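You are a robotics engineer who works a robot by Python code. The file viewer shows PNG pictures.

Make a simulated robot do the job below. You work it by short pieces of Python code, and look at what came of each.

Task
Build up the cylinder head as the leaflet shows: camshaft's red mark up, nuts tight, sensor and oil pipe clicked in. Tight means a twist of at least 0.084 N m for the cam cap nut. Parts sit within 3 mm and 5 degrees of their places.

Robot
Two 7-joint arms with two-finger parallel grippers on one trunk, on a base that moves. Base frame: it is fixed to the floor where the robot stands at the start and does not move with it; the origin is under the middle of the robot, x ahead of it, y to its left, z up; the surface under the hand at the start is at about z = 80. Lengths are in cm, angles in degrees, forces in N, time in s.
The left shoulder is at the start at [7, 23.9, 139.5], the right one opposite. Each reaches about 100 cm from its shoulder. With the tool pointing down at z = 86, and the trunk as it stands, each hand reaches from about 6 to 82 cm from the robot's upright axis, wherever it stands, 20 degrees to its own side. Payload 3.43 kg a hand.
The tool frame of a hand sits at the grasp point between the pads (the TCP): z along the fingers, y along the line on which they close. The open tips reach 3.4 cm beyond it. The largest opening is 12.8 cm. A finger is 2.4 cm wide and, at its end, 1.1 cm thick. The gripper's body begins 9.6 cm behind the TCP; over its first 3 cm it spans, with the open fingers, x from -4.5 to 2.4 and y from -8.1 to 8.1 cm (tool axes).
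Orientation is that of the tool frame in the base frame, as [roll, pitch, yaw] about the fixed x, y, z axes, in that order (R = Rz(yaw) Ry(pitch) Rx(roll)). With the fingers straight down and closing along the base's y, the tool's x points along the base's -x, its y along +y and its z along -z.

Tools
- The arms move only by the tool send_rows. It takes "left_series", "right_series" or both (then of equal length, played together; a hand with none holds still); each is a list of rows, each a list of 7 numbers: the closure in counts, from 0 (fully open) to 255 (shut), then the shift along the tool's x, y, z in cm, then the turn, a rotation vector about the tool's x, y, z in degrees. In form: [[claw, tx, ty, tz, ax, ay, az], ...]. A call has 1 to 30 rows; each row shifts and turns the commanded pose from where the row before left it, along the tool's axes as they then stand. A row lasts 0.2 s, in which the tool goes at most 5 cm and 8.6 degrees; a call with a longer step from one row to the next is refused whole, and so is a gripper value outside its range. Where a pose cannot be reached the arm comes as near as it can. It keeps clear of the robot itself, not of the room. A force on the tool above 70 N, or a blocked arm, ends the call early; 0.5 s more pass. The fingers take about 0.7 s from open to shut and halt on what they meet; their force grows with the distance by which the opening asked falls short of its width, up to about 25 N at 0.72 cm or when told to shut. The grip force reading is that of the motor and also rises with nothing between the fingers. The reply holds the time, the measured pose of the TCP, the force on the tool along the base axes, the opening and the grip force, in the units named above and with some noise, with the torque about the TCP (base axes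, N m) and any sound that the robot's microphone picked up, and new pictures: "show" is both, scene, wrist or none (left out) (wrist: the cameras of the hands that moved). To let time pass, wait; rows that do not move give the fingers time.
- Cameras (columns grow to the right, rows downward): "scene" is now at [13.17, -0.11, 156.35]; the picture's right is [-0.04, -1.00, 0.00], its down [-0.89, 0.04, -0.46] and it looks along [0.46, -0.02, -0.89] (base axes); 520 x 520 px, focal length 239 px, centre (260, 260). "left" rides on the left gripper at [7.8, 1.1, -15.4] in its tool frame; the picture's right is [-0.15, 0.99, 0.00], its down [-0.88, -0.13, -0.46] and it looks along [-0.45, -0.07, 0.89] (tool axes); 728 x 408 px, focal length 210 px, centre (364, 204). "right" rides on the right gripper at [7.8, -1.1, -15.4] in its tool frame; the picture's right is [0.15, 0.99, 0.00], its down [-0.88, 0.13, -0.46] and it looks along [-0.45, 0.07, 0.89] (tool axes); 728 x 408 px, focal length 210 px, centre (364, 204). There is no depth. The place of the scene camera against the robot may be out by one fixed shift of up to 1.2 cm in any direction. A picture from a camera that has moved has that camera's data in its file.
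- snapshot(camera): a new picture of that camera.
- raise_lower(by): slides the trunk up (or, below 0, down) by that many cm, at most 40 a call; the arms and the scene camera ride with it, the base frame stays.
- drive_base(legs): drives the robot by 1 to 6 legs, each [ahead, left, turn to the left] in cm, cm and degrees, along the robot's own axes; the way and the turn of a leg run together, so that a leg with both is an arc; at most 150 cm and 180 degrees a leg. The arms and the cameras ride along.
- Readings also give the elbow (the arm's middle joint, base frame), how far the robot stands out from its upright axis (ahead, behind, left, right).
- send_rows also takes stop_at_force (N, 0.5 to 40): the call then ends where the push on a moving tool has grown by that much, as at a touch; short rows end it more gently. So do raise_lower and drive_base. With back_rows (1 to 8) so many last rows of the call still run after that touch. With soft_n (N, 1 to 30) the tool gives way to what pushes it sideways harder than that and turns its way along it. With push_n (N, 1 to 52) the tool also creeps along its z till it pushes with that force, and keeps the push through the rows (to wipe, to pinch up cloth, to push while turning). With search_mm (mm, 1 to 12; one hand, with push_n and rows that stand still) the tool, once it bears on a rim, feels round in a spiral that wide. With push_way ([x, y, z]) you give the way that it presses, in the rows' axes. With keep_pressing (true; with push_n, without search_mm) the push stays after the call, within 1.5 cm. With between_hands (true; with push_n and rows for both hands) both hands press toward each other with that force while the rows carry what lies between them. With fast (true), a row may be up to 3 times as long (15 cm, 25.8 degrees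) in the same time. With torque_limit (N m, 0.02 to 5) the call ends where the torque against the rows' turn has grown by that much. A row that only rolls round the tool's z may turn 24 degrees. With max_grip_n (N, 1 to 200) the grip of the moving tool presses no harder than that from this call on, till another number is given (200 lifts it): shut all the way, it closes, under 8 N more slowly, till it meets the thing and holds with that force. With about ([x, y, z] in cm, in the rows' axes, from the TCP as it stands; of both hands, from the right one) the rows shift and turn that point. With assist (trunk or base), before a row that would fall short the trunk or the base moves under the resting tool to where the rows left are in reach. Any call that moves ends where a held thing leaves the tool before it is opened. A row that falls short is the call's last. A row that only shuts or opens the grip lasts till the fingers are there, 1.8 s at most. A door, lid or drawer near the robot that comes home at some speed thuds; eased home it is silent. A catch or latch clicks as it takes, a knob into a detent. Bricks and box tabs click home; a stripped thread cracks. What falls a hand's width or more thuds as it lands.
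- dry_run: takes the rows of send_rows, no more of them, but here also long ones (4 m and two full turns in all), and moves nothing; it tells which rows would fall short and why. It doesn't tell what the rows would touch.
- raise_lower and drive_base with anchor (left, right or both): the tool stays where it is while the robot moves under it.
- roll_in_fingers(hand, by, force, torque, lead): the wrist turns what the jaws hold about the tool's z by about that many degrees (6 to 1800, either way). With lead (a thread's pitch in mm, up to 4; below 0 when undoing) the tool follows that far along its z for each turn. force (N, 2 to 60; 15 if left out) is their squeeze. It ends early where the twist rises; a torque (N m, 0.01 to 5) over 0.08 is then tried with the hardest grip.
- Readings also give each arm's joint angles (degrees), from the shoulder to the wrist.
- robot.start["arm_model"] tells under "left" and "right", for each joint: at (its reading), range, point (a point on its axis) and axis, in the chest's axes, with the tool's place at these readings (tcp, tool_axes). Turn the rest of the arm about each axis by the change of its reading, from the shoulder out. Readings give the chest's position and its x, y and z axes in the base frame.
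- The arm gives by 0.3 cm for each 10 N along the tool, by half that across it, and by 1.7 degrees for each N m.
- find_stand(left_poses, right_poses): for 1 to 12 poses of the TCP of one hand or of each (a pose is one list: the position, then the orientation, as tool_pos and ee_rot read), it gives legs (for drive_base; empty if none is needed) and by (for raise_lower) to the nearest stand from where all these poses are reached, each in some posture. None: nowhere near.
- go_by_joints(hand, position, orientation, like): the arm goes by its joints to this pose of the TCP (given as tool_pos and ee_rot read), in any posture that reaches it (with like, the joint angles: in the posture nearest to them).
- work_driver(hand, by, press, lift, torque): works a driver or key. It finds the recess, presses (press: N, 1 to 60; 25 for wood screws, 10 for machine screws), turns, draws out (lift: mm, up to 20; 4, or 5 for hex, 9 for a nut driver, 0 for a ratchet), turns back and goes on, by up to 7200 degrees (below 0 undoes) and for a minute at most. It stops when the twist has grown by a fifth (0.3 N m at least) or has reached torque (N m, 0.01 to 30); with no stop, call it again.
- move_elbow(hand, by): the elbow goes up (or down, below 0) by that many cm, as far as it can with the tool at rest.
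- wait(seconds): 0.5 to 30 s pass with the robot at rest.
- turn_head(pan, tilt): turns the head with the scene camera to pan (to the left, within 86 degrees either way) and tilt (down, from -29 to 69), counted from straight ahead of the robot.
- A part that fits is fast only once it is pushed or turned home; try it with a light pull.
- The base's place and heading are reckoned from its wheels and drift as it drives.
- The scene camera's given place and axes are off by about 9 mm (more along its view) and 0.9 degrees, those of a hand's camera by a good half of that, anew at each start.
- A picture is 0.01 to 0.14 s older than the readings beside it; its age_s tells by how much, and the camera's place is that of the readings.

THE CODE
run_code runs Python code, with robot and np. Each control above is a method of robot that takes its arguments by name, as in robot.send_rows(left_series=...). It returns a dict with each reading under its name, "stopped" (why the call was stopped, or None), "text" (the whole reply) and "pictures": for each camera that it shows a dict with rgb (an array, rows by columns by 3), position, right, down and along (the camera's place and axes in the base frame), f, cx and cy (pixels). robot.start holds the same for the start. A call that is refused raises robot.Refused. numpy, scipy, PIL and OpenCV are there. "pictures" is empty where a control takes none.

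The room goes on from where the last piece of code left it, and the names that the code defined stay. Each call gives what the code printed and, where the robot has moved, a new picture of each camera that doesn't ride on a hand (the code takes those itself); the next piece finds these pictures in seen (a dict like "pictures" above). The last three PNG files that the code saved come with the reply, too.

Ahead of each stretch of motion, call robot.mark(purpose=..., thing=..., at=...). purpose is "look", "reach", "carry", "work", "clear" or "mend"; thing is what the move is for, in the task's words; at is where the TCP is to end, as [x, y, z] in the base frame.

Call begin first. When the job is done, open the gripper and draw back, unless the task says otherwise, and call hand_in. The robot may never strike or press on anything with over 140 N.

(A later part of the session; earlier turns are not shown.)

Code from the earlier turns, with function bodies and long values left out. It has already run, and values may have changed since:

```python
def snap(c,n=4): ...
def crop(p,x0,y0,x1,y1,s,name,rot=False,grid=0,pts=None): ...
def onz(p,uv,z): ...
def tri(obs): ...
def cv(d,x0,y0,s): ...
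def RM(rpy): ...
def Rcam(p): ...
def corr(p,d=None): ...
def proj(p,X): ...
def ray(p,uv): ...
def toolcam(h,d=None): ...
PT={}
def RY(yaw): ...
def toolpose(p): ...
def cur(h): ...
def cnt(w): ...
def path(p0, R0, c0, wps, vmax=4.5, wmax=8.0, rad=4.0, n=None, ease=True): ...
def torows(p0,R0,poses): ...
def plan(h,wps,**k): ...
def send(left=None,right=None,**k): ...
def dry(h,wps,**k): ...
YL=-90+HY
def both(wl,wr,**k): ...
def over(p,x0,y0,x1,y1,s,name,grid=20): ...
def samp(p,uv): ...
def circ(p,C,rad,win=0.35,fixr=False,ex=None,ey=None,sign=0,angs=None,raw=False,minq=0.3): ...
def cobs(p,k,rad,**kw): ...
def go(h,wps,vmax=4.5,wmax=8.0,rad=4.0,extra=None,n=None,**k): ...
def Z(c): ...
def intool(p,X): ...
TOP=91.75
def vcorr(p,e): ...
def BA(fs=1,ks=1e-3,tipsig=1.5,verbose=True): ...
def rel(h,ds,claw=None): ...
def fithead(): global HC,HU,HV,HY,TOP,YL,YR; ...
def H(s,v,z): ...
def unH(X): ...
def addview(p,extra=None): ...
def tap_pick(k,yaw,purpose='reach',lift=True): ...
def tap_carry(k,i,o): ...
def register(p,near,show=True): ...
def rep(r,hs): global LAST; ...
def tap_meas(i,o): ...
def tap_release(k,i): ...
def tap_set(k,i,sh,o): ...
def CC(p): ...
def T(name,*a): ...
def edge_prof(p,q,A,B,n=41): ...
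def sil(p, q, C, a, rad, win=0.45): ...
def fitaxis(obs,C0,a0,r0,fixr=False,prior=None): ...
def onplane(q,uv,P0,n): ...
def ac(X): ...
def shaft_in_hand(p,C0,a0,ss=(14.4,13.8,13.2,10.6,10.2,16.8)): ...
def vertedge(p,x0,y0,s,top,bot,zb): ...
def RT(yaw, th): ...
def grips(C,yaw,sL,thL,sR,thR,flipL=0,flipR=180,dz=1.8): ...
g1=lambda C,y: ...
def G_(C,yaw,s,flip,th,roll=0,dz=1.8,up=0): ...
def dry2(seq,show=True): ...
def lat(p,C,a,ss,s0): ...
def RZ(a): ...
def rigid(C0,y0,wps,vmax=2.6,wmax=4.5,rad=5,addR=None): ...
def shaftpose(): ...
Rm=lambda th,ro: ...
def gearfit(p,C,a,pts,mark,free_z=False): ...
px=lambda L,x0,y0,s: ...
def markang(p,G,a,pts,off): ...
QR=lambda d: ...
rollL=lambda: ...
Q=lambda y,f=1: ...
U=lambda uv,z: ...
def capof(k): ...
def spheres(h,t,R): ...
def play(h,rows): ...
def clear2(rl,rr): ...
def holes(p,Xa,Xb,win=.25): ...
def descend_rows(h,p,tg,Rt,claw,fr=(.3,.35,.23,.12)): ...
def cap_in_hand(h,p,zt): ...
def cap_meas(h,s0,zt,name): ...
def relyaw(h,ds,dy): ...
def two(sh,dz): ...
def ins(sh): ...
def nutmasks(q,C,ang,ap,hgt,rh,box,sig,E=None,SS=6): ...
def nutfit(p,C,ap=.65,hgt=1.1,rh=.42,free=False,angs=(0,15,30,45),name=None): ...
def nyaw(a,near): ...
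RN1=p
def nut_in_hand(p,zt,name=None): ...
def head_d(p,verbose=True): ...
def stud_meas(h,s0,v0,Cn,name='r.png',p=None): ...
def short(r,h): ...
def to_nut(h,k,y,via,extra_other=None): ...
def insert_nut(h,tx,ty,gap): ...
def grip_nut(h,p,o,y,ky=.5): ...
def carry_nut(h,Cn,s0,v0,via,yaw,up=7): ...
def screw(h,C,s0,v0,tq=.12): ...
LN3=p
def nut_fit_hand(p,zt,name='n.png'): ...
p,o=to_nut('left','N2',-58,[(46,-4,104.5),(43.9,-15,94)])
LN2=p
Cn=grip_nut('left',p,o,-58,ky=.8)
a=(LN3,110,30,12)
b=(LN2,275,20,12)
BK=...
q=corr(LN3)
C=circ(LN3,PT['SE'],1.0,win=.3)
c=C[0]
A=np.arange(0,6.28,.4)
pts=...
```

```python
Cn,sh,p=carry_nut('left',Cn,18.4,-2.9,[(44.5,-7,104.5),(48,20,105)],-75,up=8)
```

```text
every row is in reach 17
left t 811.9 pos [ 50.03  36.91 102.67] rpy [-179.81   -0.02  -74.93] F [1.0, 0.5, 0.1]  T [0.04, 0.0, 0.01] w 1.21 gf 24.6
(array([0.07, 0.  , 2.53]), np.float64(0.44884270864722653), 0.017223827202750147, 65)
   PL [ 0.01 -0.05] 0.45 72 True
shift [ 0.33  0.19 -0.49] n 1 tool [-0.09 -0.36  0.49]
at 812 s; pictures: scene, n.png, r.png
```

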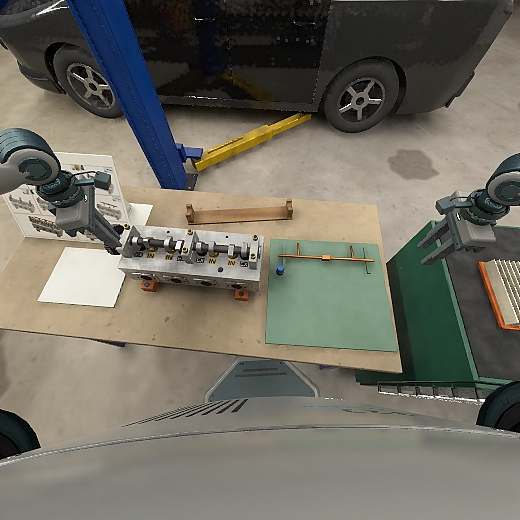

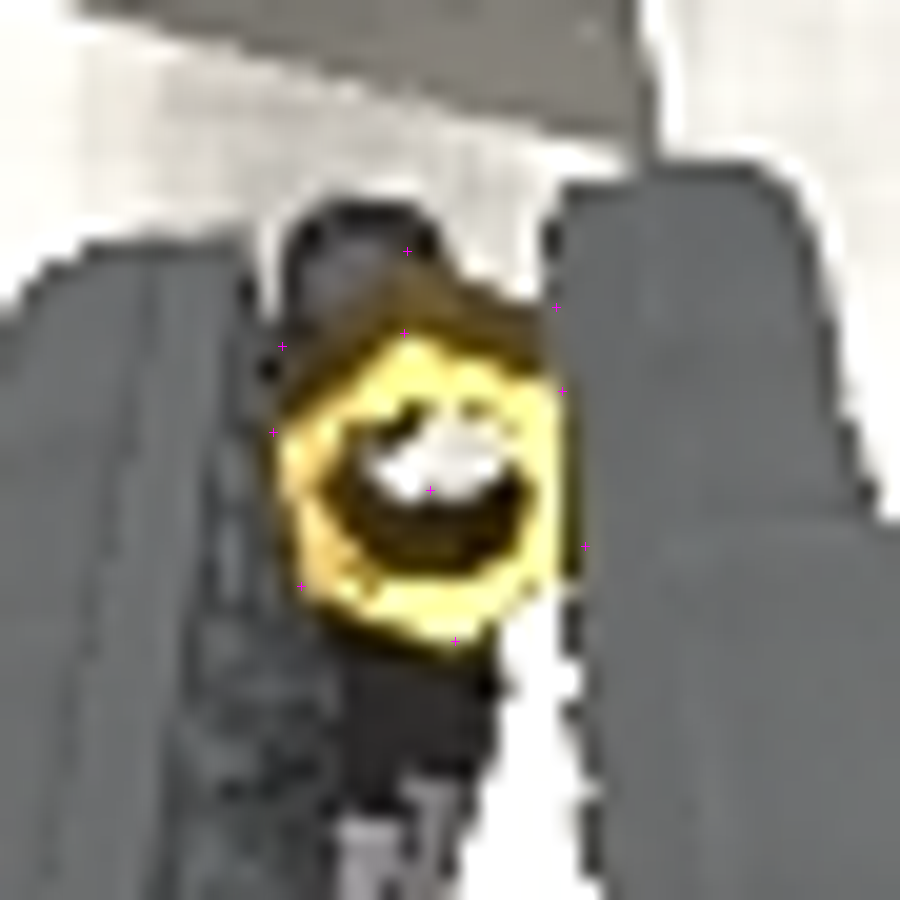

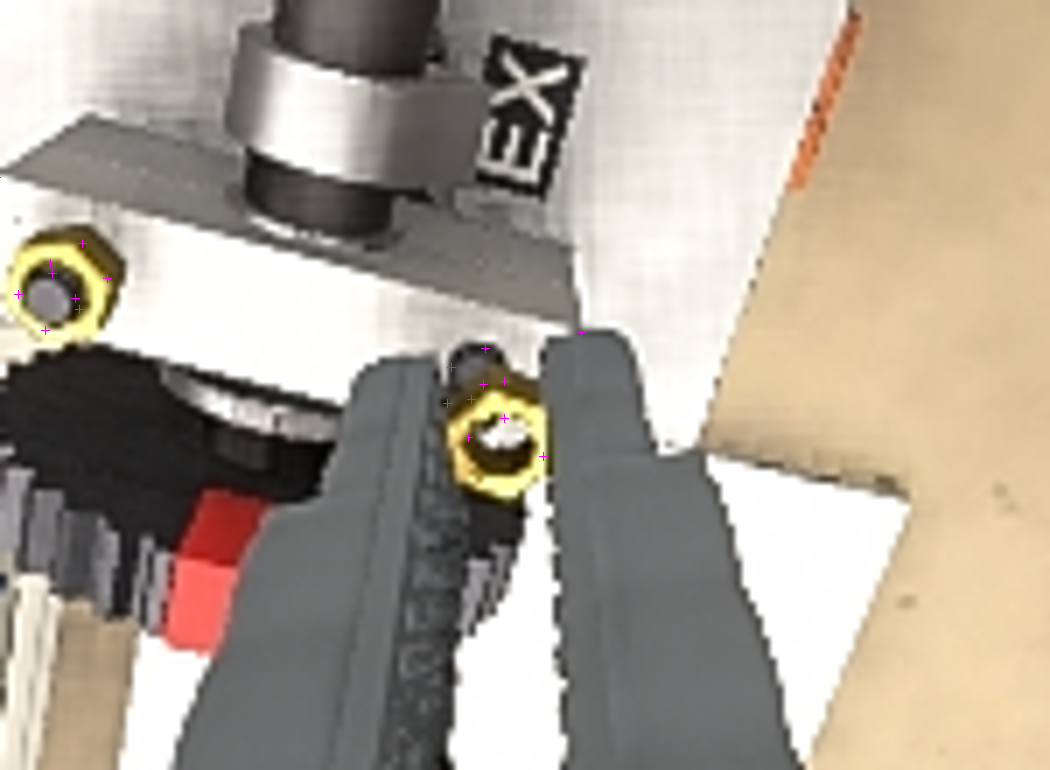

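```python
r=send(left=rel('left',two(sh*1.1,-.25)))
sh,p=stud_meas('left',18.4,-2.9,Cn)
```

```text
left t 812.8 pos [ 50.31  37.17 102.53] rpy [-179.9    -0.14  -74.79] F [-0.6, 0.2, 0.0]  T [0.0, 0.01, 0.02] w 1.21 gf 25.1
   PL [-0.06 -0.09] 0.45 72 True
shift [-0.02 -0.1  -0.35] n 1 tool [0.1  0.05 0.35]
at 813 s; pictures: scene, r.png
```

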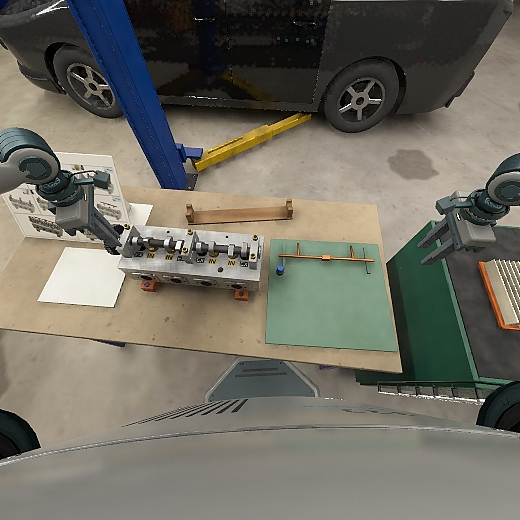

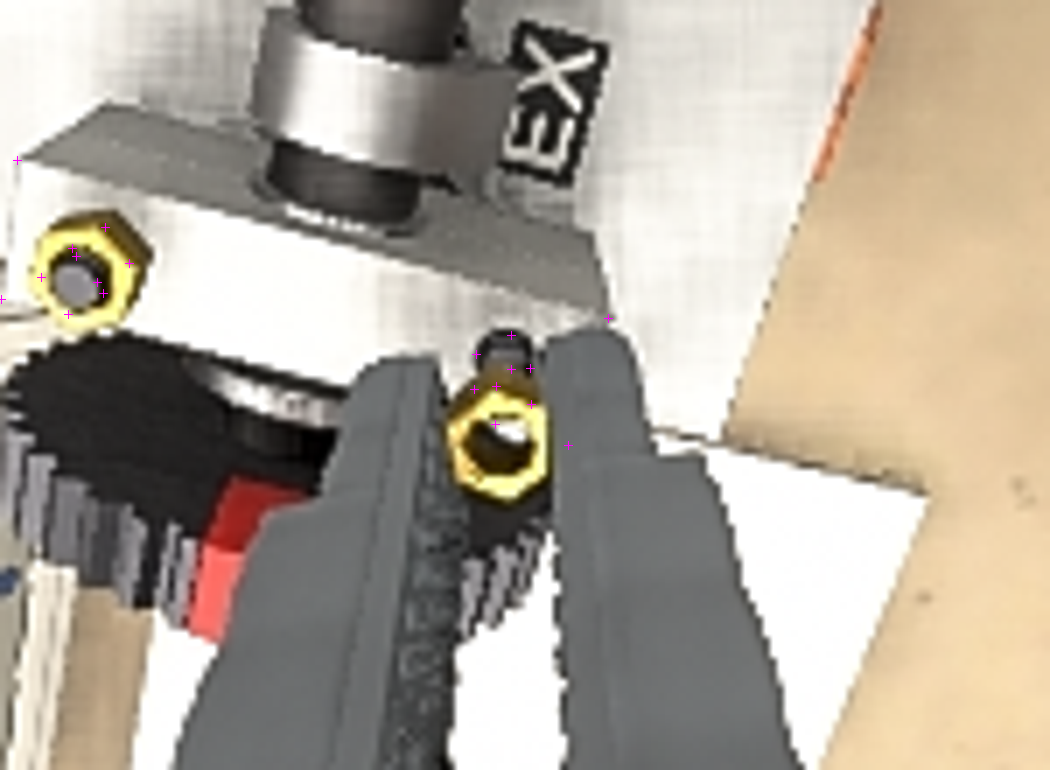

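```python
def insert_nut(h,tx,ty,gap):
    c=255; n=int(round((gap+.7)/.22))
    rows=[[c,tx,ty,0.03,0,0,0]]+[[c,0,0,(gap+.7)/n,0,0,0]]*n+[[c,0,0,.1,0,0,0]]*7
    r=send(**{h:rows},stop_at_force=5.5)
    p=snap(h,5); t,R=toolpose(p); print('z',t[2]); C=nut_fit_hand(p,t[2]-98.66); print(C); return p,C
p,C=insert_nut('left',.08,.05,.32)
assert abs(C[0][2]-Cn[2])<.22
p=screw('left',C,18.4,-2.9)
crop(p,240,60,480,260,5,'r.png')
```

```text
left t 815.6 pos [ 50.25  37.2  101.17] rpy [179.98  -0.03 -74.96] F [-1.1, -2.4, -0.9]  T [-0.03, 0.06, -0.03] w 1.21 gf 24.9
  stopped: stopped in row 12 (left hand): the force on the tool changed by as much as was asked; the commanded pose now lies on the row's line, as far along as the tool got ["stopped in row 12 (left hand): the force on the tool changed by as much as was asked; the commanded pose now lies on the row's line, as far along as the tool got"]
z 101.16541735003048
(array([ 0.07, -0.  ,  2.51]), np.float64(0.44071405485061155), 0.009869705017873015, 72)
['t: 878.6', 'fingers rolled: 1080.0', 'strokes: 8'] [50.31, 37.07, 100.83] [179.3, -0.2, -75.4] 2.15 [-0.4, 0.3, 0.8] [45.2, 60.1, -55.2, 114.3, -110.5, 93.2, -28.4]
['t: 934.5', 'fingers rolled: 600.0', 'strokes: 9'] [50.38, 37.06, 100.9] [179.5, 0.9, 28.5] 2.17 [0.4, 1.0, -0.8] [36.0, 56.3, -41.8, 114.4, -113.9, 99.8, 72.4]
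[ 50.32  36.88 100.85] (array([-0.02, -0.  ,  2.69]), np.float64(0.4553366678954067), 0.029166094018942157, 61)
at 935 s; pictures: scene, n.png, r.png
```

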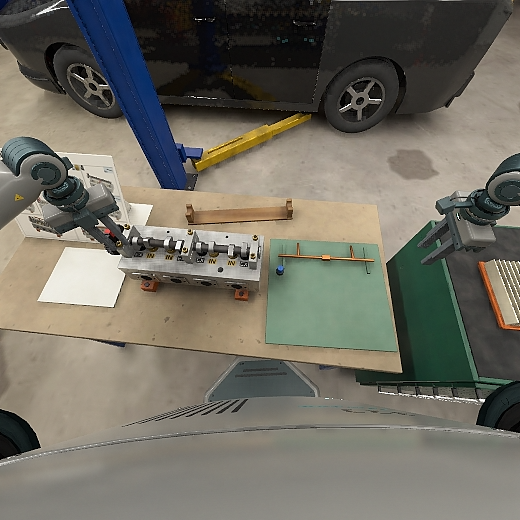

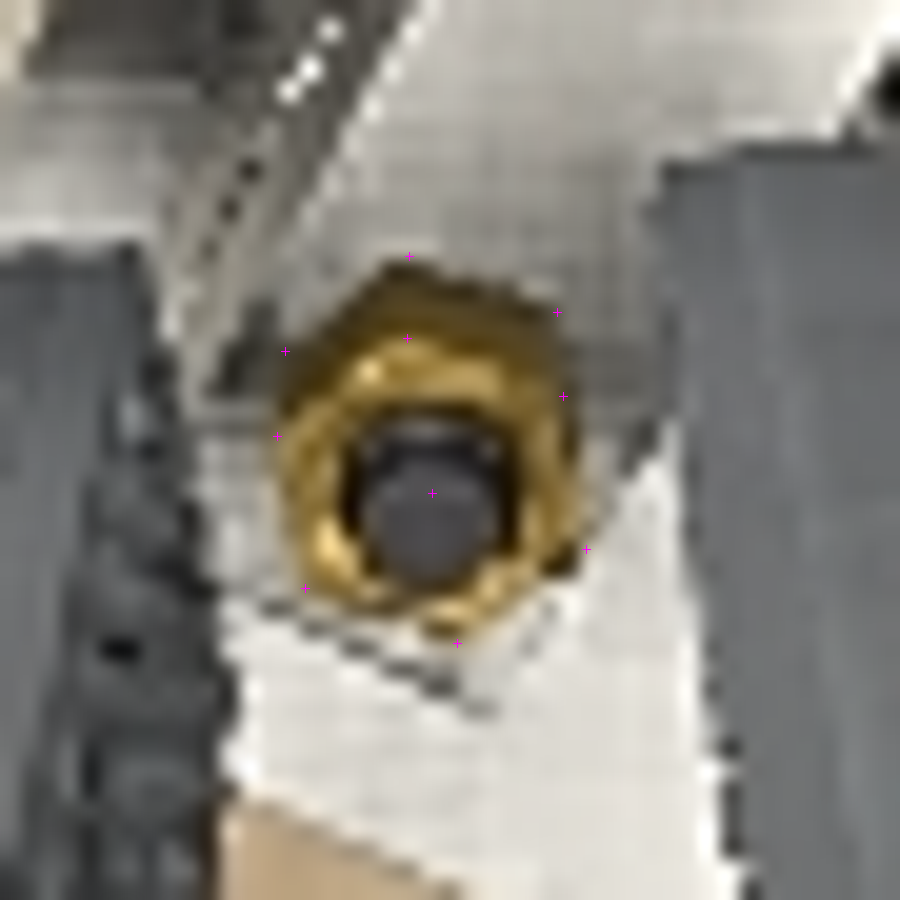

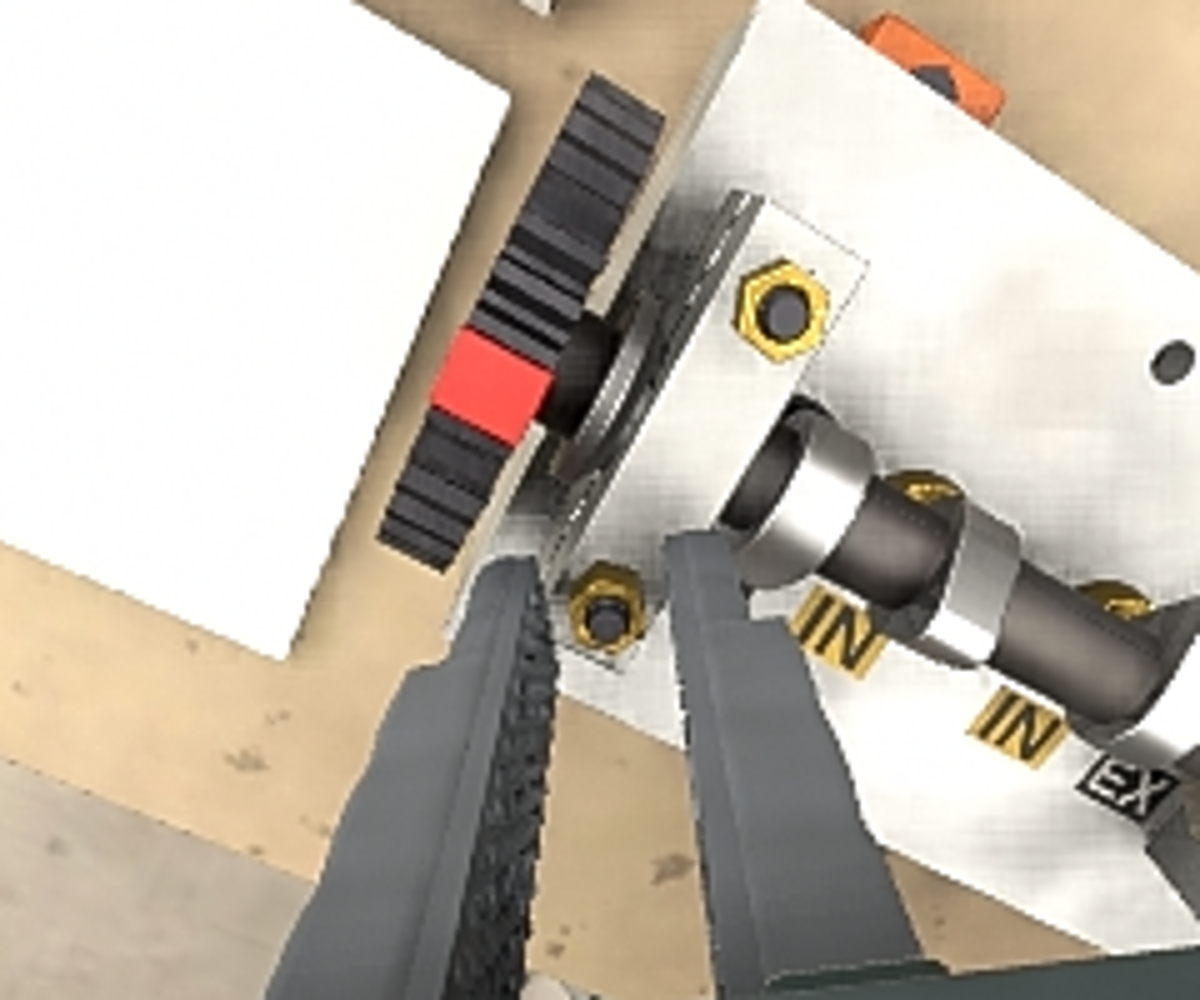

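```python
robot.mark(purpose='work',thing='cam cap nut',at=[float(x) for x in H(18.4,-2.9,100.65)])
r=send(left=[[cnt(2.15),0,0,.2,0,0,0]],stop_at_force=4)
r=robot.roll_in_fingers(hand='left',by=60,lead=1.25,torque=.105,force=25); short(r,'left')
p=snap('left',5); t,R=toolpose(p); print(t,nut_fit_hand(p,t[2]-98.16)); crop(p,240,60,480,260,5,'r.png')
```

```text
left t 935.2 pos [ 50.17  36.9  100.68] rpy [179.64   0.77  28.5 ] F [0.1, -0.4, 0.3]  T [0.0, 0.02, -0.04] w 2.17 gf 0.1
['t: 944.3', 'fingers rolled: 0.0', 'strokes: 2', 'stopped: the twist at the wrist rose to the torque asked for'] [50.44, 36.98, 100.54] [-179.9, 0.7, 27.3] 2.12 [-1.2, 0.2, 0.0] [36.2, 56.1, -42.5, 114.5, -114.6, 100.0, 71.5]
[ 50.41  36.87 100.66] (array([ 0.05, -0.14,  2.5 ]), np.float64(0.5341366100603526), 0.03549223044505975, 55)
at 944 s; pictures: scene, n.png, r.png
```

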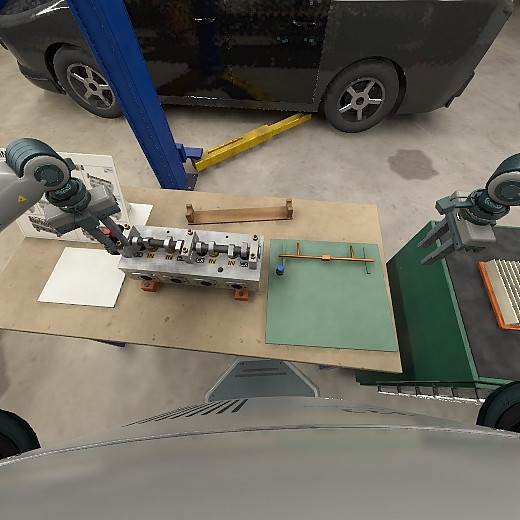

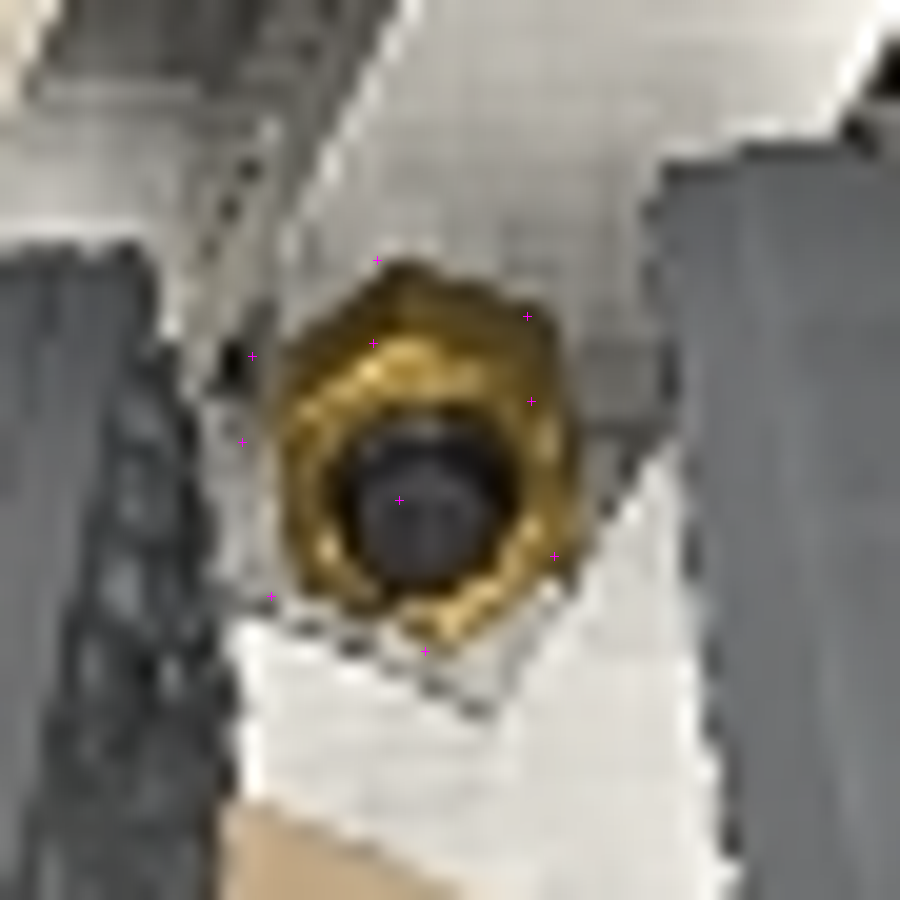

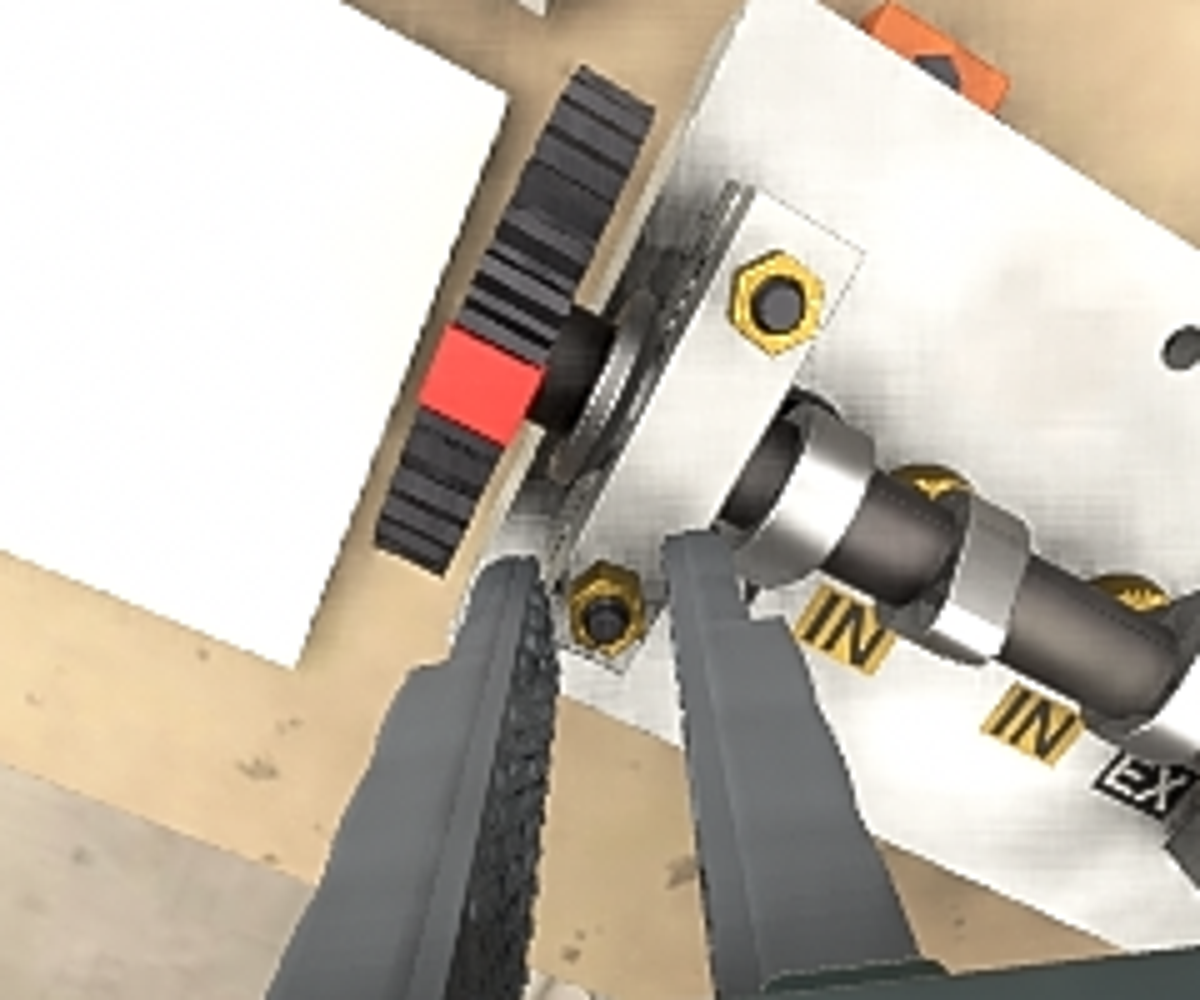

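```python
SE=np.array([46.85,-7.82,85.34]); t,R=cur('left')
robot.mark(purpose='reach',thing='sensor',at=[46.85,-7.82,87.0])
rows=plan('left',[(np.r_[t[:2],104.6],None,cnt(2.6)),((46.6,-5,104.3),RY(YL),cnt(4)),((SE[0],SE[1],98),None,None),((SE[0],SE[1],90.3),None,None)],rad=3)
tx=robot.dry_run(left_series=rows)['text']; print(tx,len(rows),clear2(rows,None).min()); assert 'every row' in tx
r=send(left=rows); print(r['left_elbow'],r['left_joint angles'])
p=snap('left',5); LS=p; C=circ(p,SE,.88,win=.3); print(C,intool(p,C[0]))
crop(p,0,0,728,300,1.6,'l.png')
q=corr(p); crop(p,320,130,410,220,10,'n.png',pts=[proj(q,C[0]+C[1]*np.array([np.cos(a),np.sin(a),0])) for a in np.arange(0,6.28,.5)])
```

```text
every row is in reach 21 15.3
left t 949.1 pos [46.75 -7.84 90.42] rpy [-179.74   -0.19  -98.92] F [1.1, 0.0, -0.5]  T [-0.04, -0.05, -0.02] w 4.01 gf 0.0
[44.05, 26.04, 117.63] [59.9, 7.3, -93.0, 96.6, -120.8, 86.9, -7.9]
(array([46.86, -7.82, 85.34]), np.float64(0.8550434031967754), 0.018040491458561236, 61) [-0.06 -0.08  5.08]
at 949 s; pictures: scene, l.png, n.png
```

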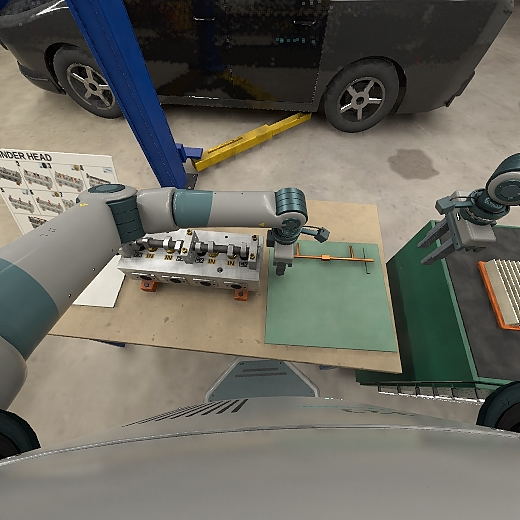

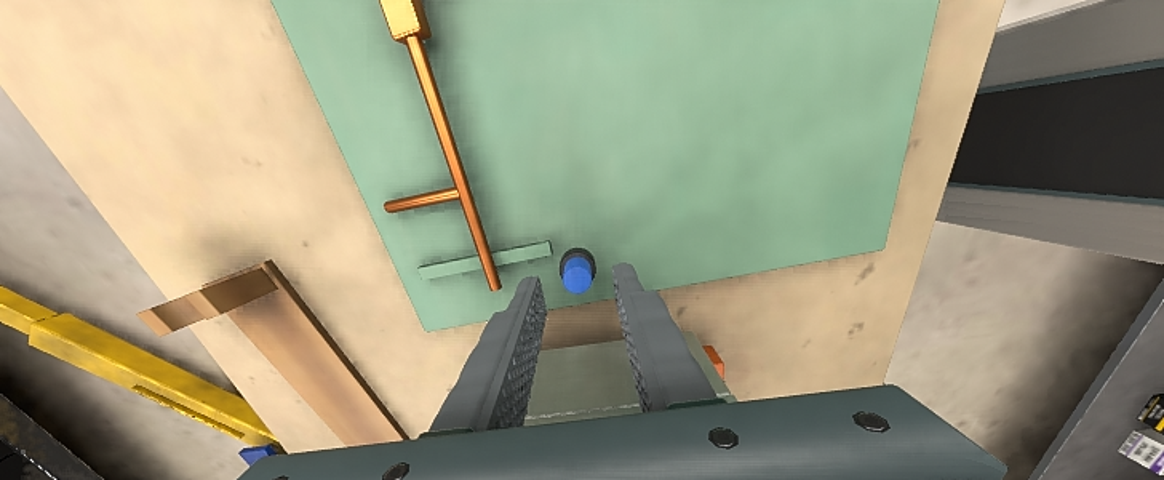

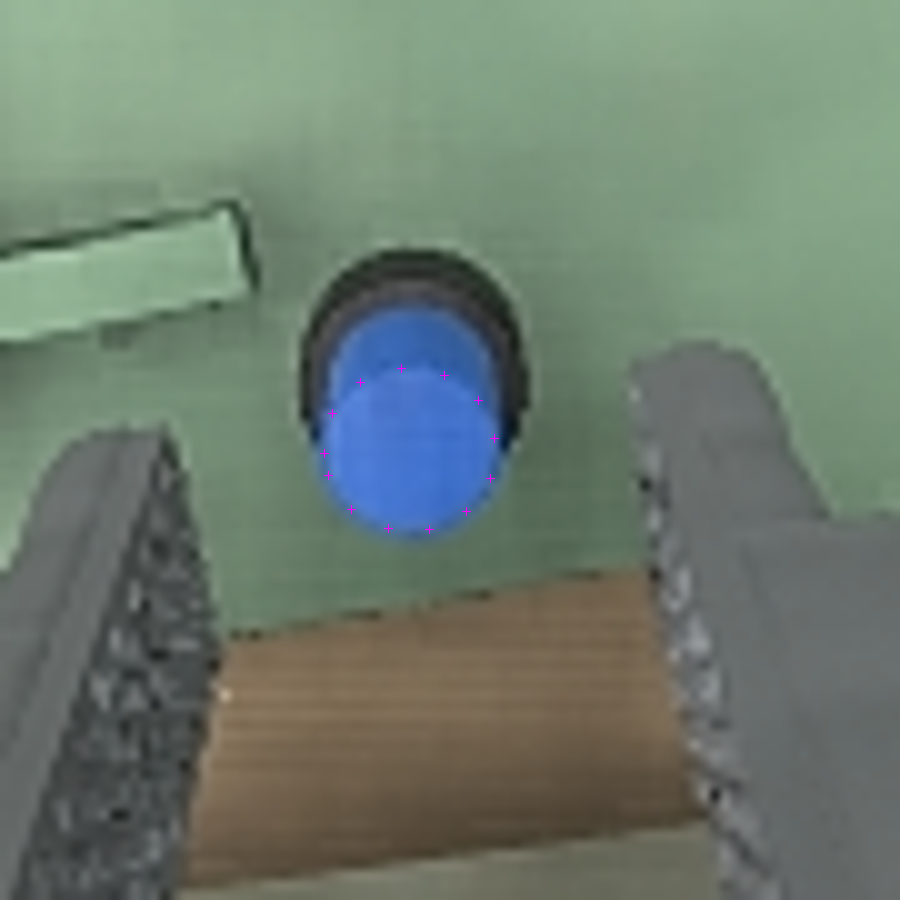

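```python
t,R=toolpose(p); tg=t+R@np.array([-.1,-.04,0]); tg[2]=87.05
r=send(left=descend_rows('left',p,tg,RY(YL),cnt(2.7)))
def sens_in_hand(p,zt,name='n.png'):
    q=toolcam(p['cam']); pp={**p,**q}
    # blueness picture: clean outline
    I=p['rgb'].astype(float); b=np.clip(I[...,2]-I[...,0],0,120)*2; pb={**pp,'rgb':np.dstack([b,b,b]).astype(np.uint8)}
    C=circ(pb,[0,0,zt],.9,win=.3,raw=True,angs=np.arange(85,276,5),sign=-1)
    u,v=np.round(proj(q,np.array([0,0,2.5]))).astype(int); A=np.arange(0,6.28,.5); U=np.stack([np.cos(A),np.sin(A),0*A],1)
    crop(p,u-35,v-35,u+35,v+35,13,name,pts=list(proj(q,C[0]+C[1]*U))+list(proj(q,C[0]+[0,0,3.2]+1.2*U))+list(proj(q,C[0]+[0,0,1.9]+.9*U)))
    return C
p=snap('left',5); t,R=toolpose(p); zt=t[2]-85.34; C=sens_in_hand(p,zt); print(C)
```

```text
left t 950.9 pos [46.61 -7.61 86.93] rpy [-179.94   -0.01  -98.52] F [0.0, 0.5, -0.1]  T [0.02, -0.03, -0.02] w 2.73 gf 0.1
(array([ 0.11, -0.28,  1.59]), np.float64(0.8982268895929918), 0.008304306975103759, 39)
at 951 s; pictures: scene, n.png
```

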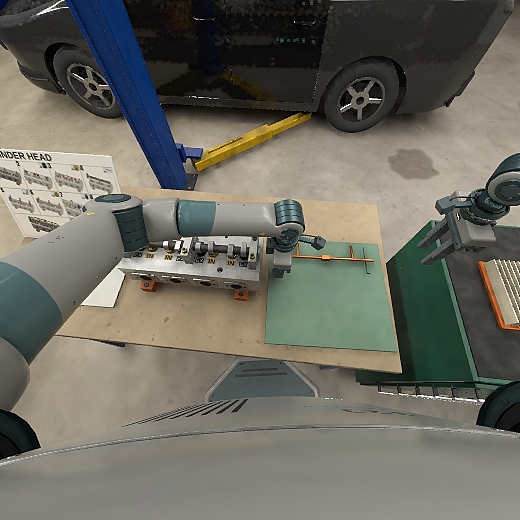

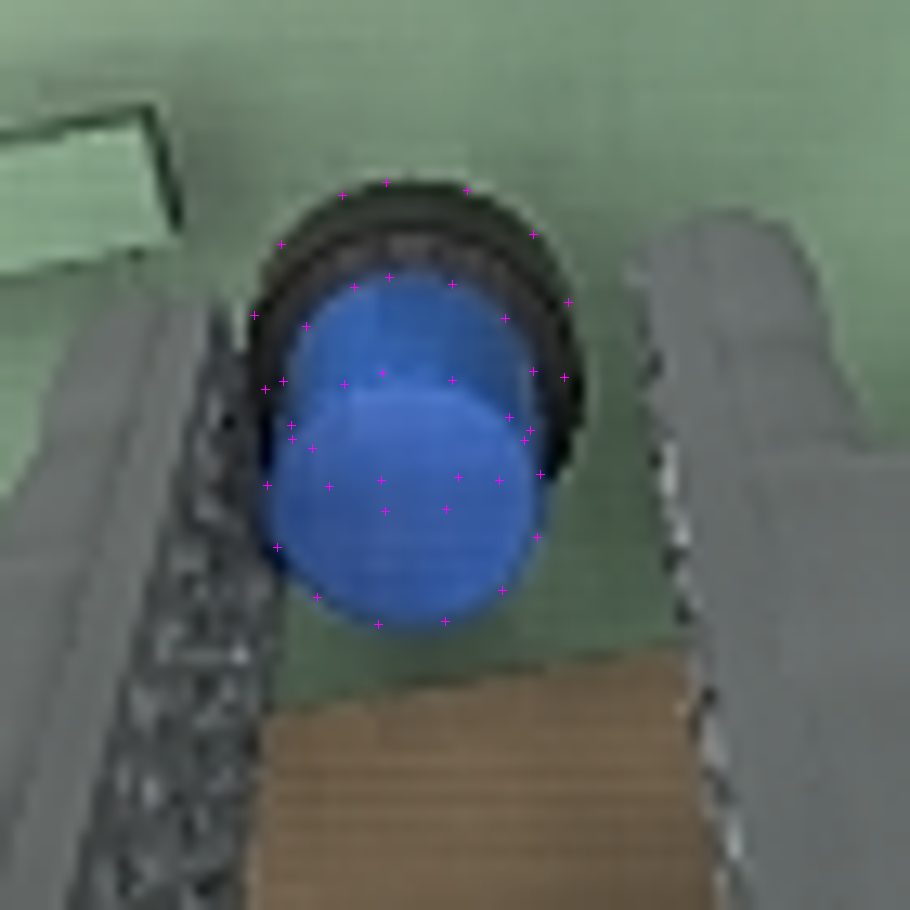

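```python
c=cnt(2.7)
r=send(left=[[c,.09,-.26,-.08,0,0,0],[c,0,0,0,0,0,0],[255,0,0,0,0,0,0],[255,0,0,0,0,0,0]],max_grip_n=200)
p=snap('left',5); t,R=toolpose(p); zt=(t[2]+87.02)/2-85.34; C=sens_in_hand(p,zt); print(C)
```

```text
left t 952.2 pos [46.89 -7.92 87.16] rpy [179.81   0.06 -98.55] F [-0.7, 0.7, -1.1] [-0.01, 0.08, 0.06] T [-0.06, 0.03, -0.01] w 1.66 gf 24.9
(array([-0.12, -0.01,  1.75]), np.float64(0.822887161209807), 0.018614317244837864, 39)
at 952 s; pictures: scene, n.png
```

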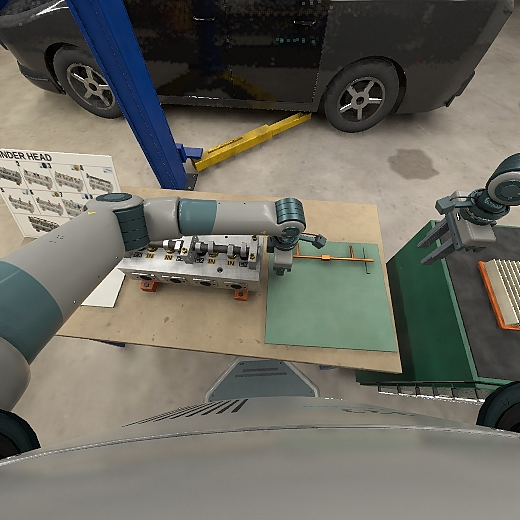

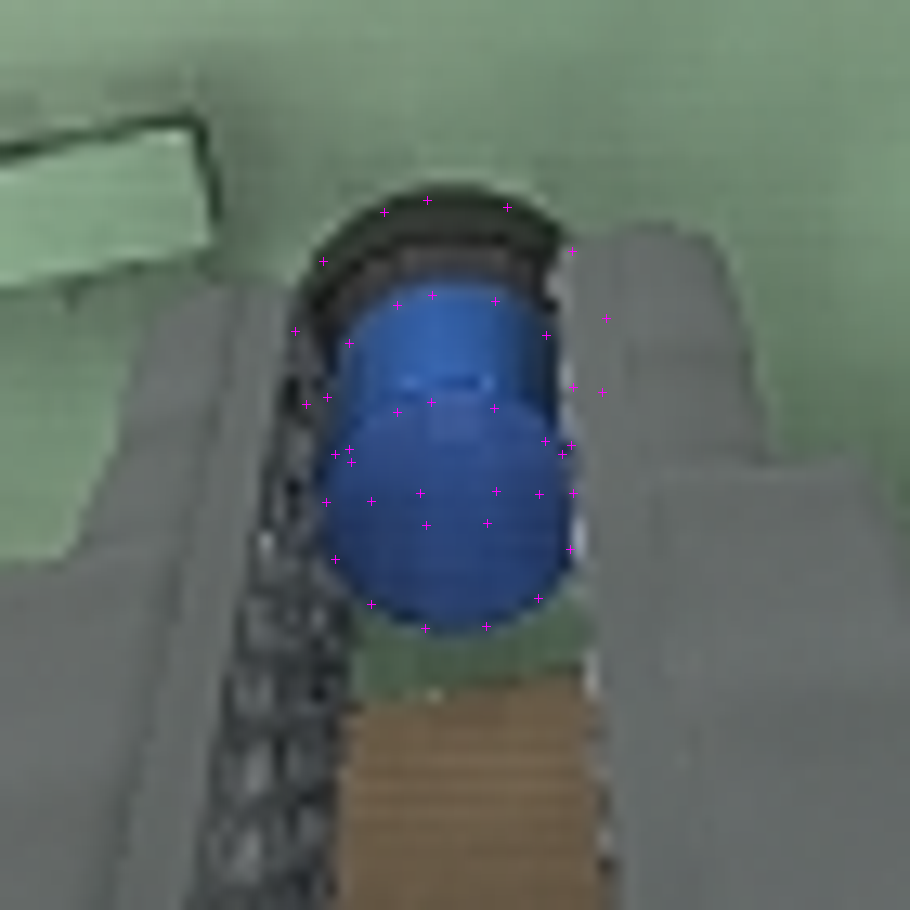

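```python
Sn=np.array([-.02,-.01,1.75]); t,R=cur('left')
def pipeR(az,dip):
    a=np.array([np.cos(np.radians(az)),np.sin(np.radians(az)),0]); h=np.array([a[1],-a[0],0]); g=h*np.cos(np.radians(dip))-np.array([0,0,1])*np.sin(np.radians(dip))
    return np.stack([a,g,np.cross(a,g)],1)
RP=pipeR(84,9); Bc=np.array([51.29,-23.72,82.08]); print(RP, np.linalg.det(RP))
hov=H(-9.2,-5.2,TOP)-RY(YL)@(Sn+[0,0,4.6])+[0,0,1.4]; print(hov,unH(t))
wl=[(t+[0,0,5],None,None),(H(-24,-7.2,100.8),RY(YL),None),(H(-13,-6.8,100.8),None,None),(hov,None,None)]
wr=[(Bc+RP@[-4,0,-13],RP,cnt(3.2)),(Bc+RP@[-1.3,0,-6.3],RP,None)]
rl,rr=both(wl,wr,rad=3); print(len(rl),clear2(rl,rr)); tx=robot.dry_run(left_series=rl,right_series=rr)['text']; print(tx)
print([np.round(unH(a[0]),1) for a in play('left',rl)])
```

```text
[[ 0.1   0.98 -0.16]
 [ 0.99 -0.1   0.02]
 [ 0.   -0.16 -0.99]] 0.9999999999999998
[43.95 10.12 99.79] [-26.61   0.4   87.16]
9 [15.9 12.1 10.8 11.8 13.9 15.7 17.3 18.8 19.3]
every row is in reach
[array([-26.6,   0.4,  89.2]), array([-26.3,  -0.5,  92.9]), array([-25.5,  -2.8,  95.8]), array([-24.6,  -5.4,  98.8]), array([-22.6,  -7. , 100.6]), array([-18.8,  -7. , 100.8]), array([-14.8,  -6.8, 100.8]), array([-11. ,  -6. , 100.3]), array([-9.2, -5.2, 99.8])]
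at 952 s; pictures: scene
```

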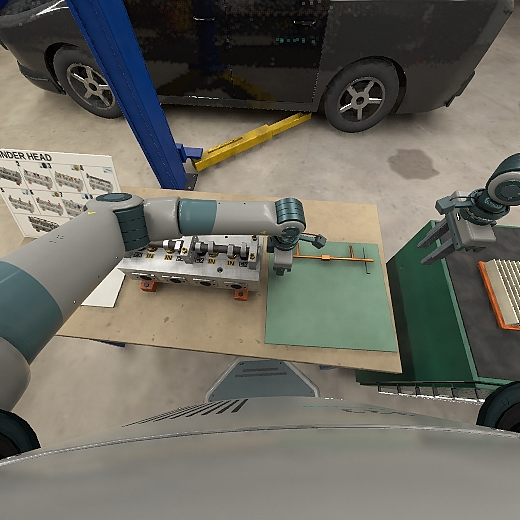

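```python
robot.mark(purpose='carry',thing='sensor',at=[43.95,10.12,97.0])
rl=plan('left',wl,n=11,rad=3); rr=plan('right',wr,n=11,rad=3)
r=send(left=rl,right=rr)
def sens_meas(Sn,name='l.png'):
    p=snap('left',5); t,R=toolpose(p); d,n=head_d(p); q=corr(p); X=H(-9.2,-5.2,TOP)+d
    sh=X-(t+R@(Sn+[0,0,4.6])); print('shift',sh,'tool',R.T@sh,n)
    A=np.arange(0,6.28,.5); U=np.stack([np.cos(A),np.sin(A),0*A],1); qt=toolcam('left')
    crop(p,320,130,410,220,10,name,pts=list(proj(q,X+.86*U))+list(proj(qt,Sn+.9*U))+list(proj(qt,Sn+[0,0,3.2]+1.2*U[[0,1,2,11,12]])))
    return sh,p
sh,p=sens_meas(Sn); crop(p,180,0,540,260,3,'n.png')
RPh=snap('right',5); crop(RPh,200,0,540,300,3,'r.png',grid=20)
```

```text
left t 955.4 pos [43.96 10.27 99.63] rpy [-179.93   -0.08  -98.54] F [0.0, 0.8, -0.3]  T [0.0, 0.02, -0.01] w 1.66 gf 25.2
right t 955.4 pos [ 51.98 -25.25  88.1 ] rpy [-170.84   -0.12   83.98] F [0.0, 0.5, -0.4]  T [0.02, 0.0, 0.01] w 3.29 gf 0.1
   PR [-0.   -0.09] 0.44 72 True
   SH [-0.05 -0.14] 0.81 44 False
shift [-0.02 -0.23 -1.24] tool [ 0.23 -0.01  1.24] 1
at 955 s; pictures: scene, l.png, n.png, r.png
```

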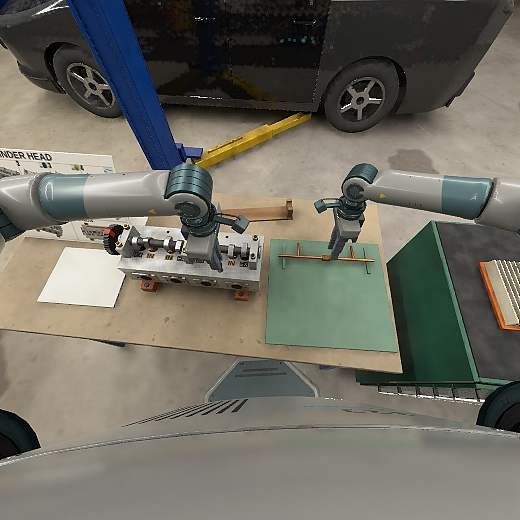

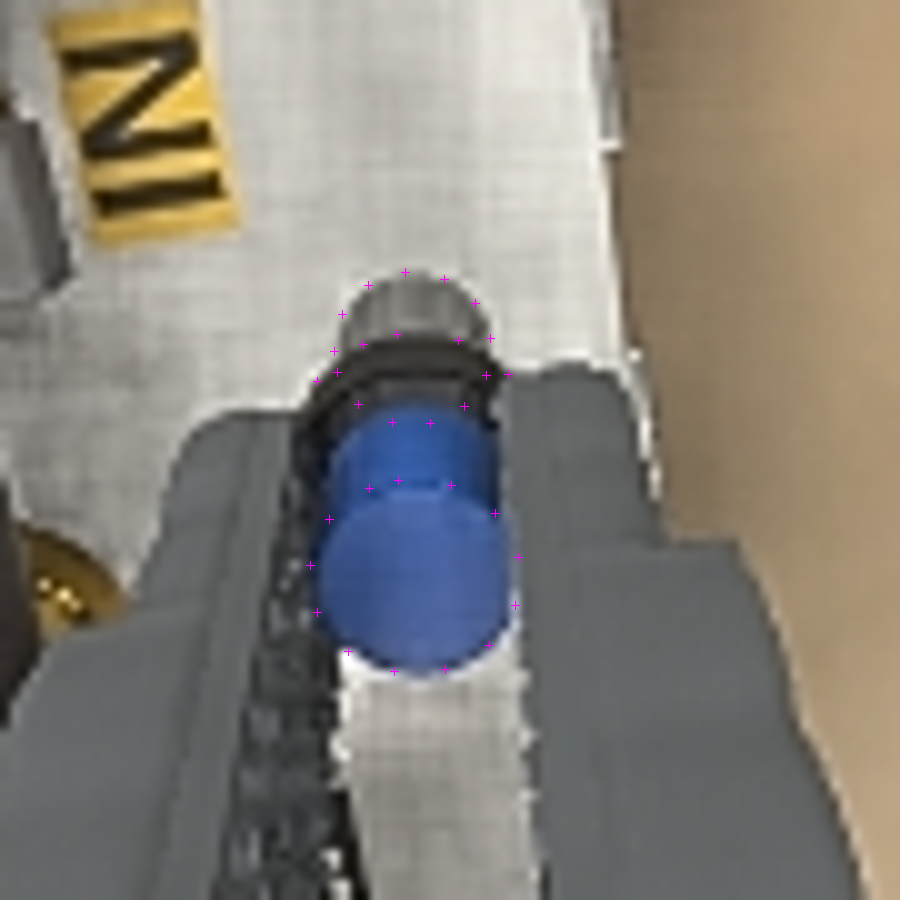

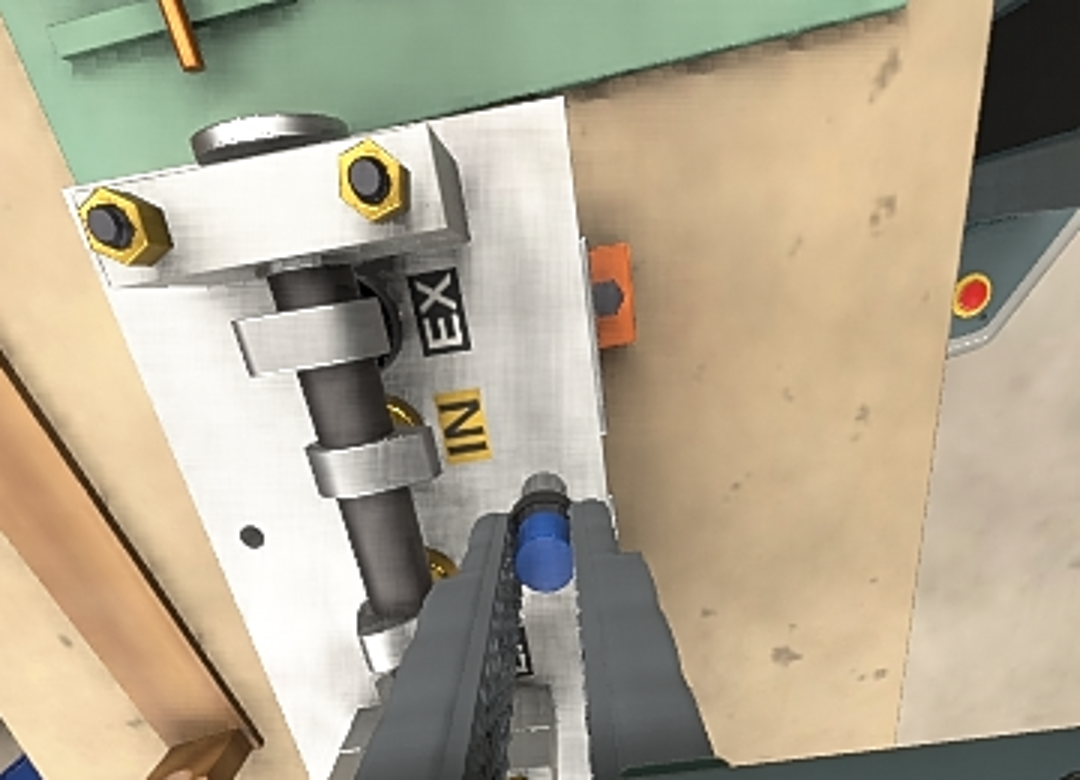

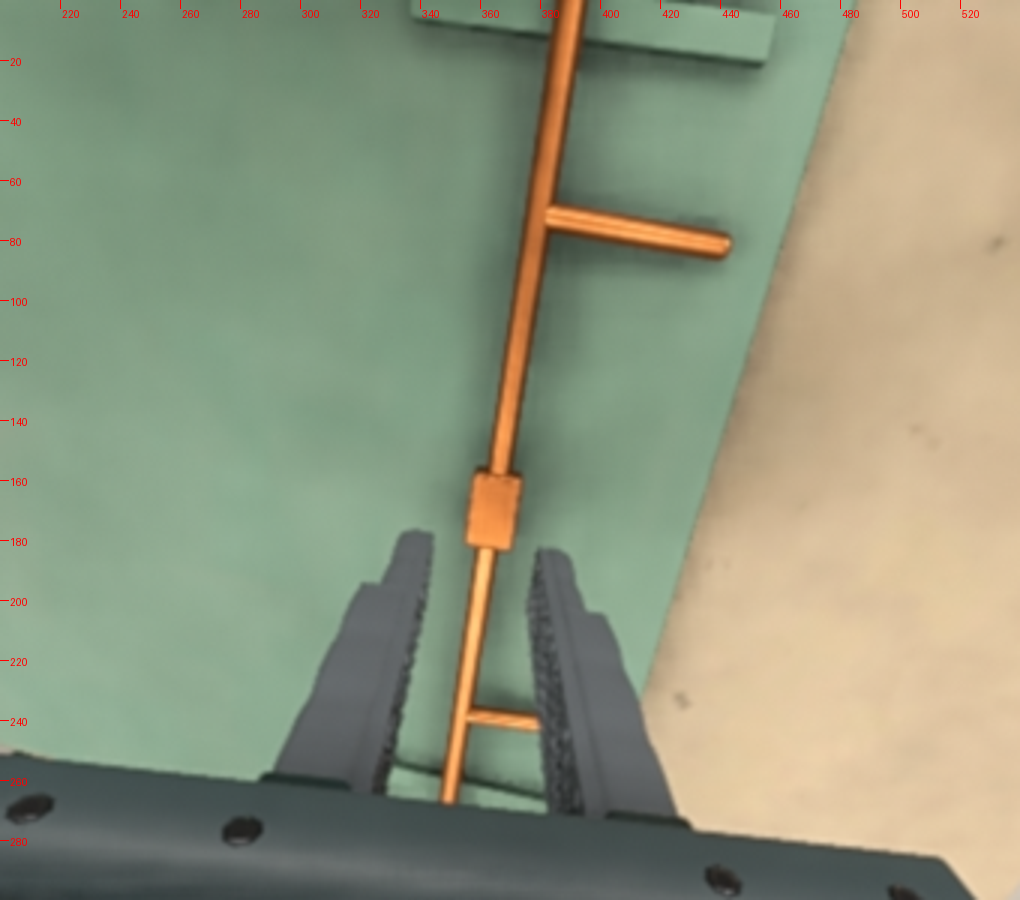

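```python
Sn=np.array([-.05,0,1.75])
r=send(left=rel('left',two((sh+[0,-.03,0])*1.15,-.95)))
sh,p=sens_meas(Sn)
```

```text
left t 956.3 pos [44.    9.99 98.64] rpy [-179.89   -0.07  -98.58] F [0.5, -0.2, -0.2]  T [0.0, -0.03, 0.03] w 1.66 gf 25.1
   PR [ 0.02 -0.09] 0.43 72 True
   SH [ 0.1  -0.02] 0.92 34 False
shift [-0.04  0.02 -0.25] tool [-0.01  0.04  0.25] 1
at 956 s; pictures: scene, l.png
```

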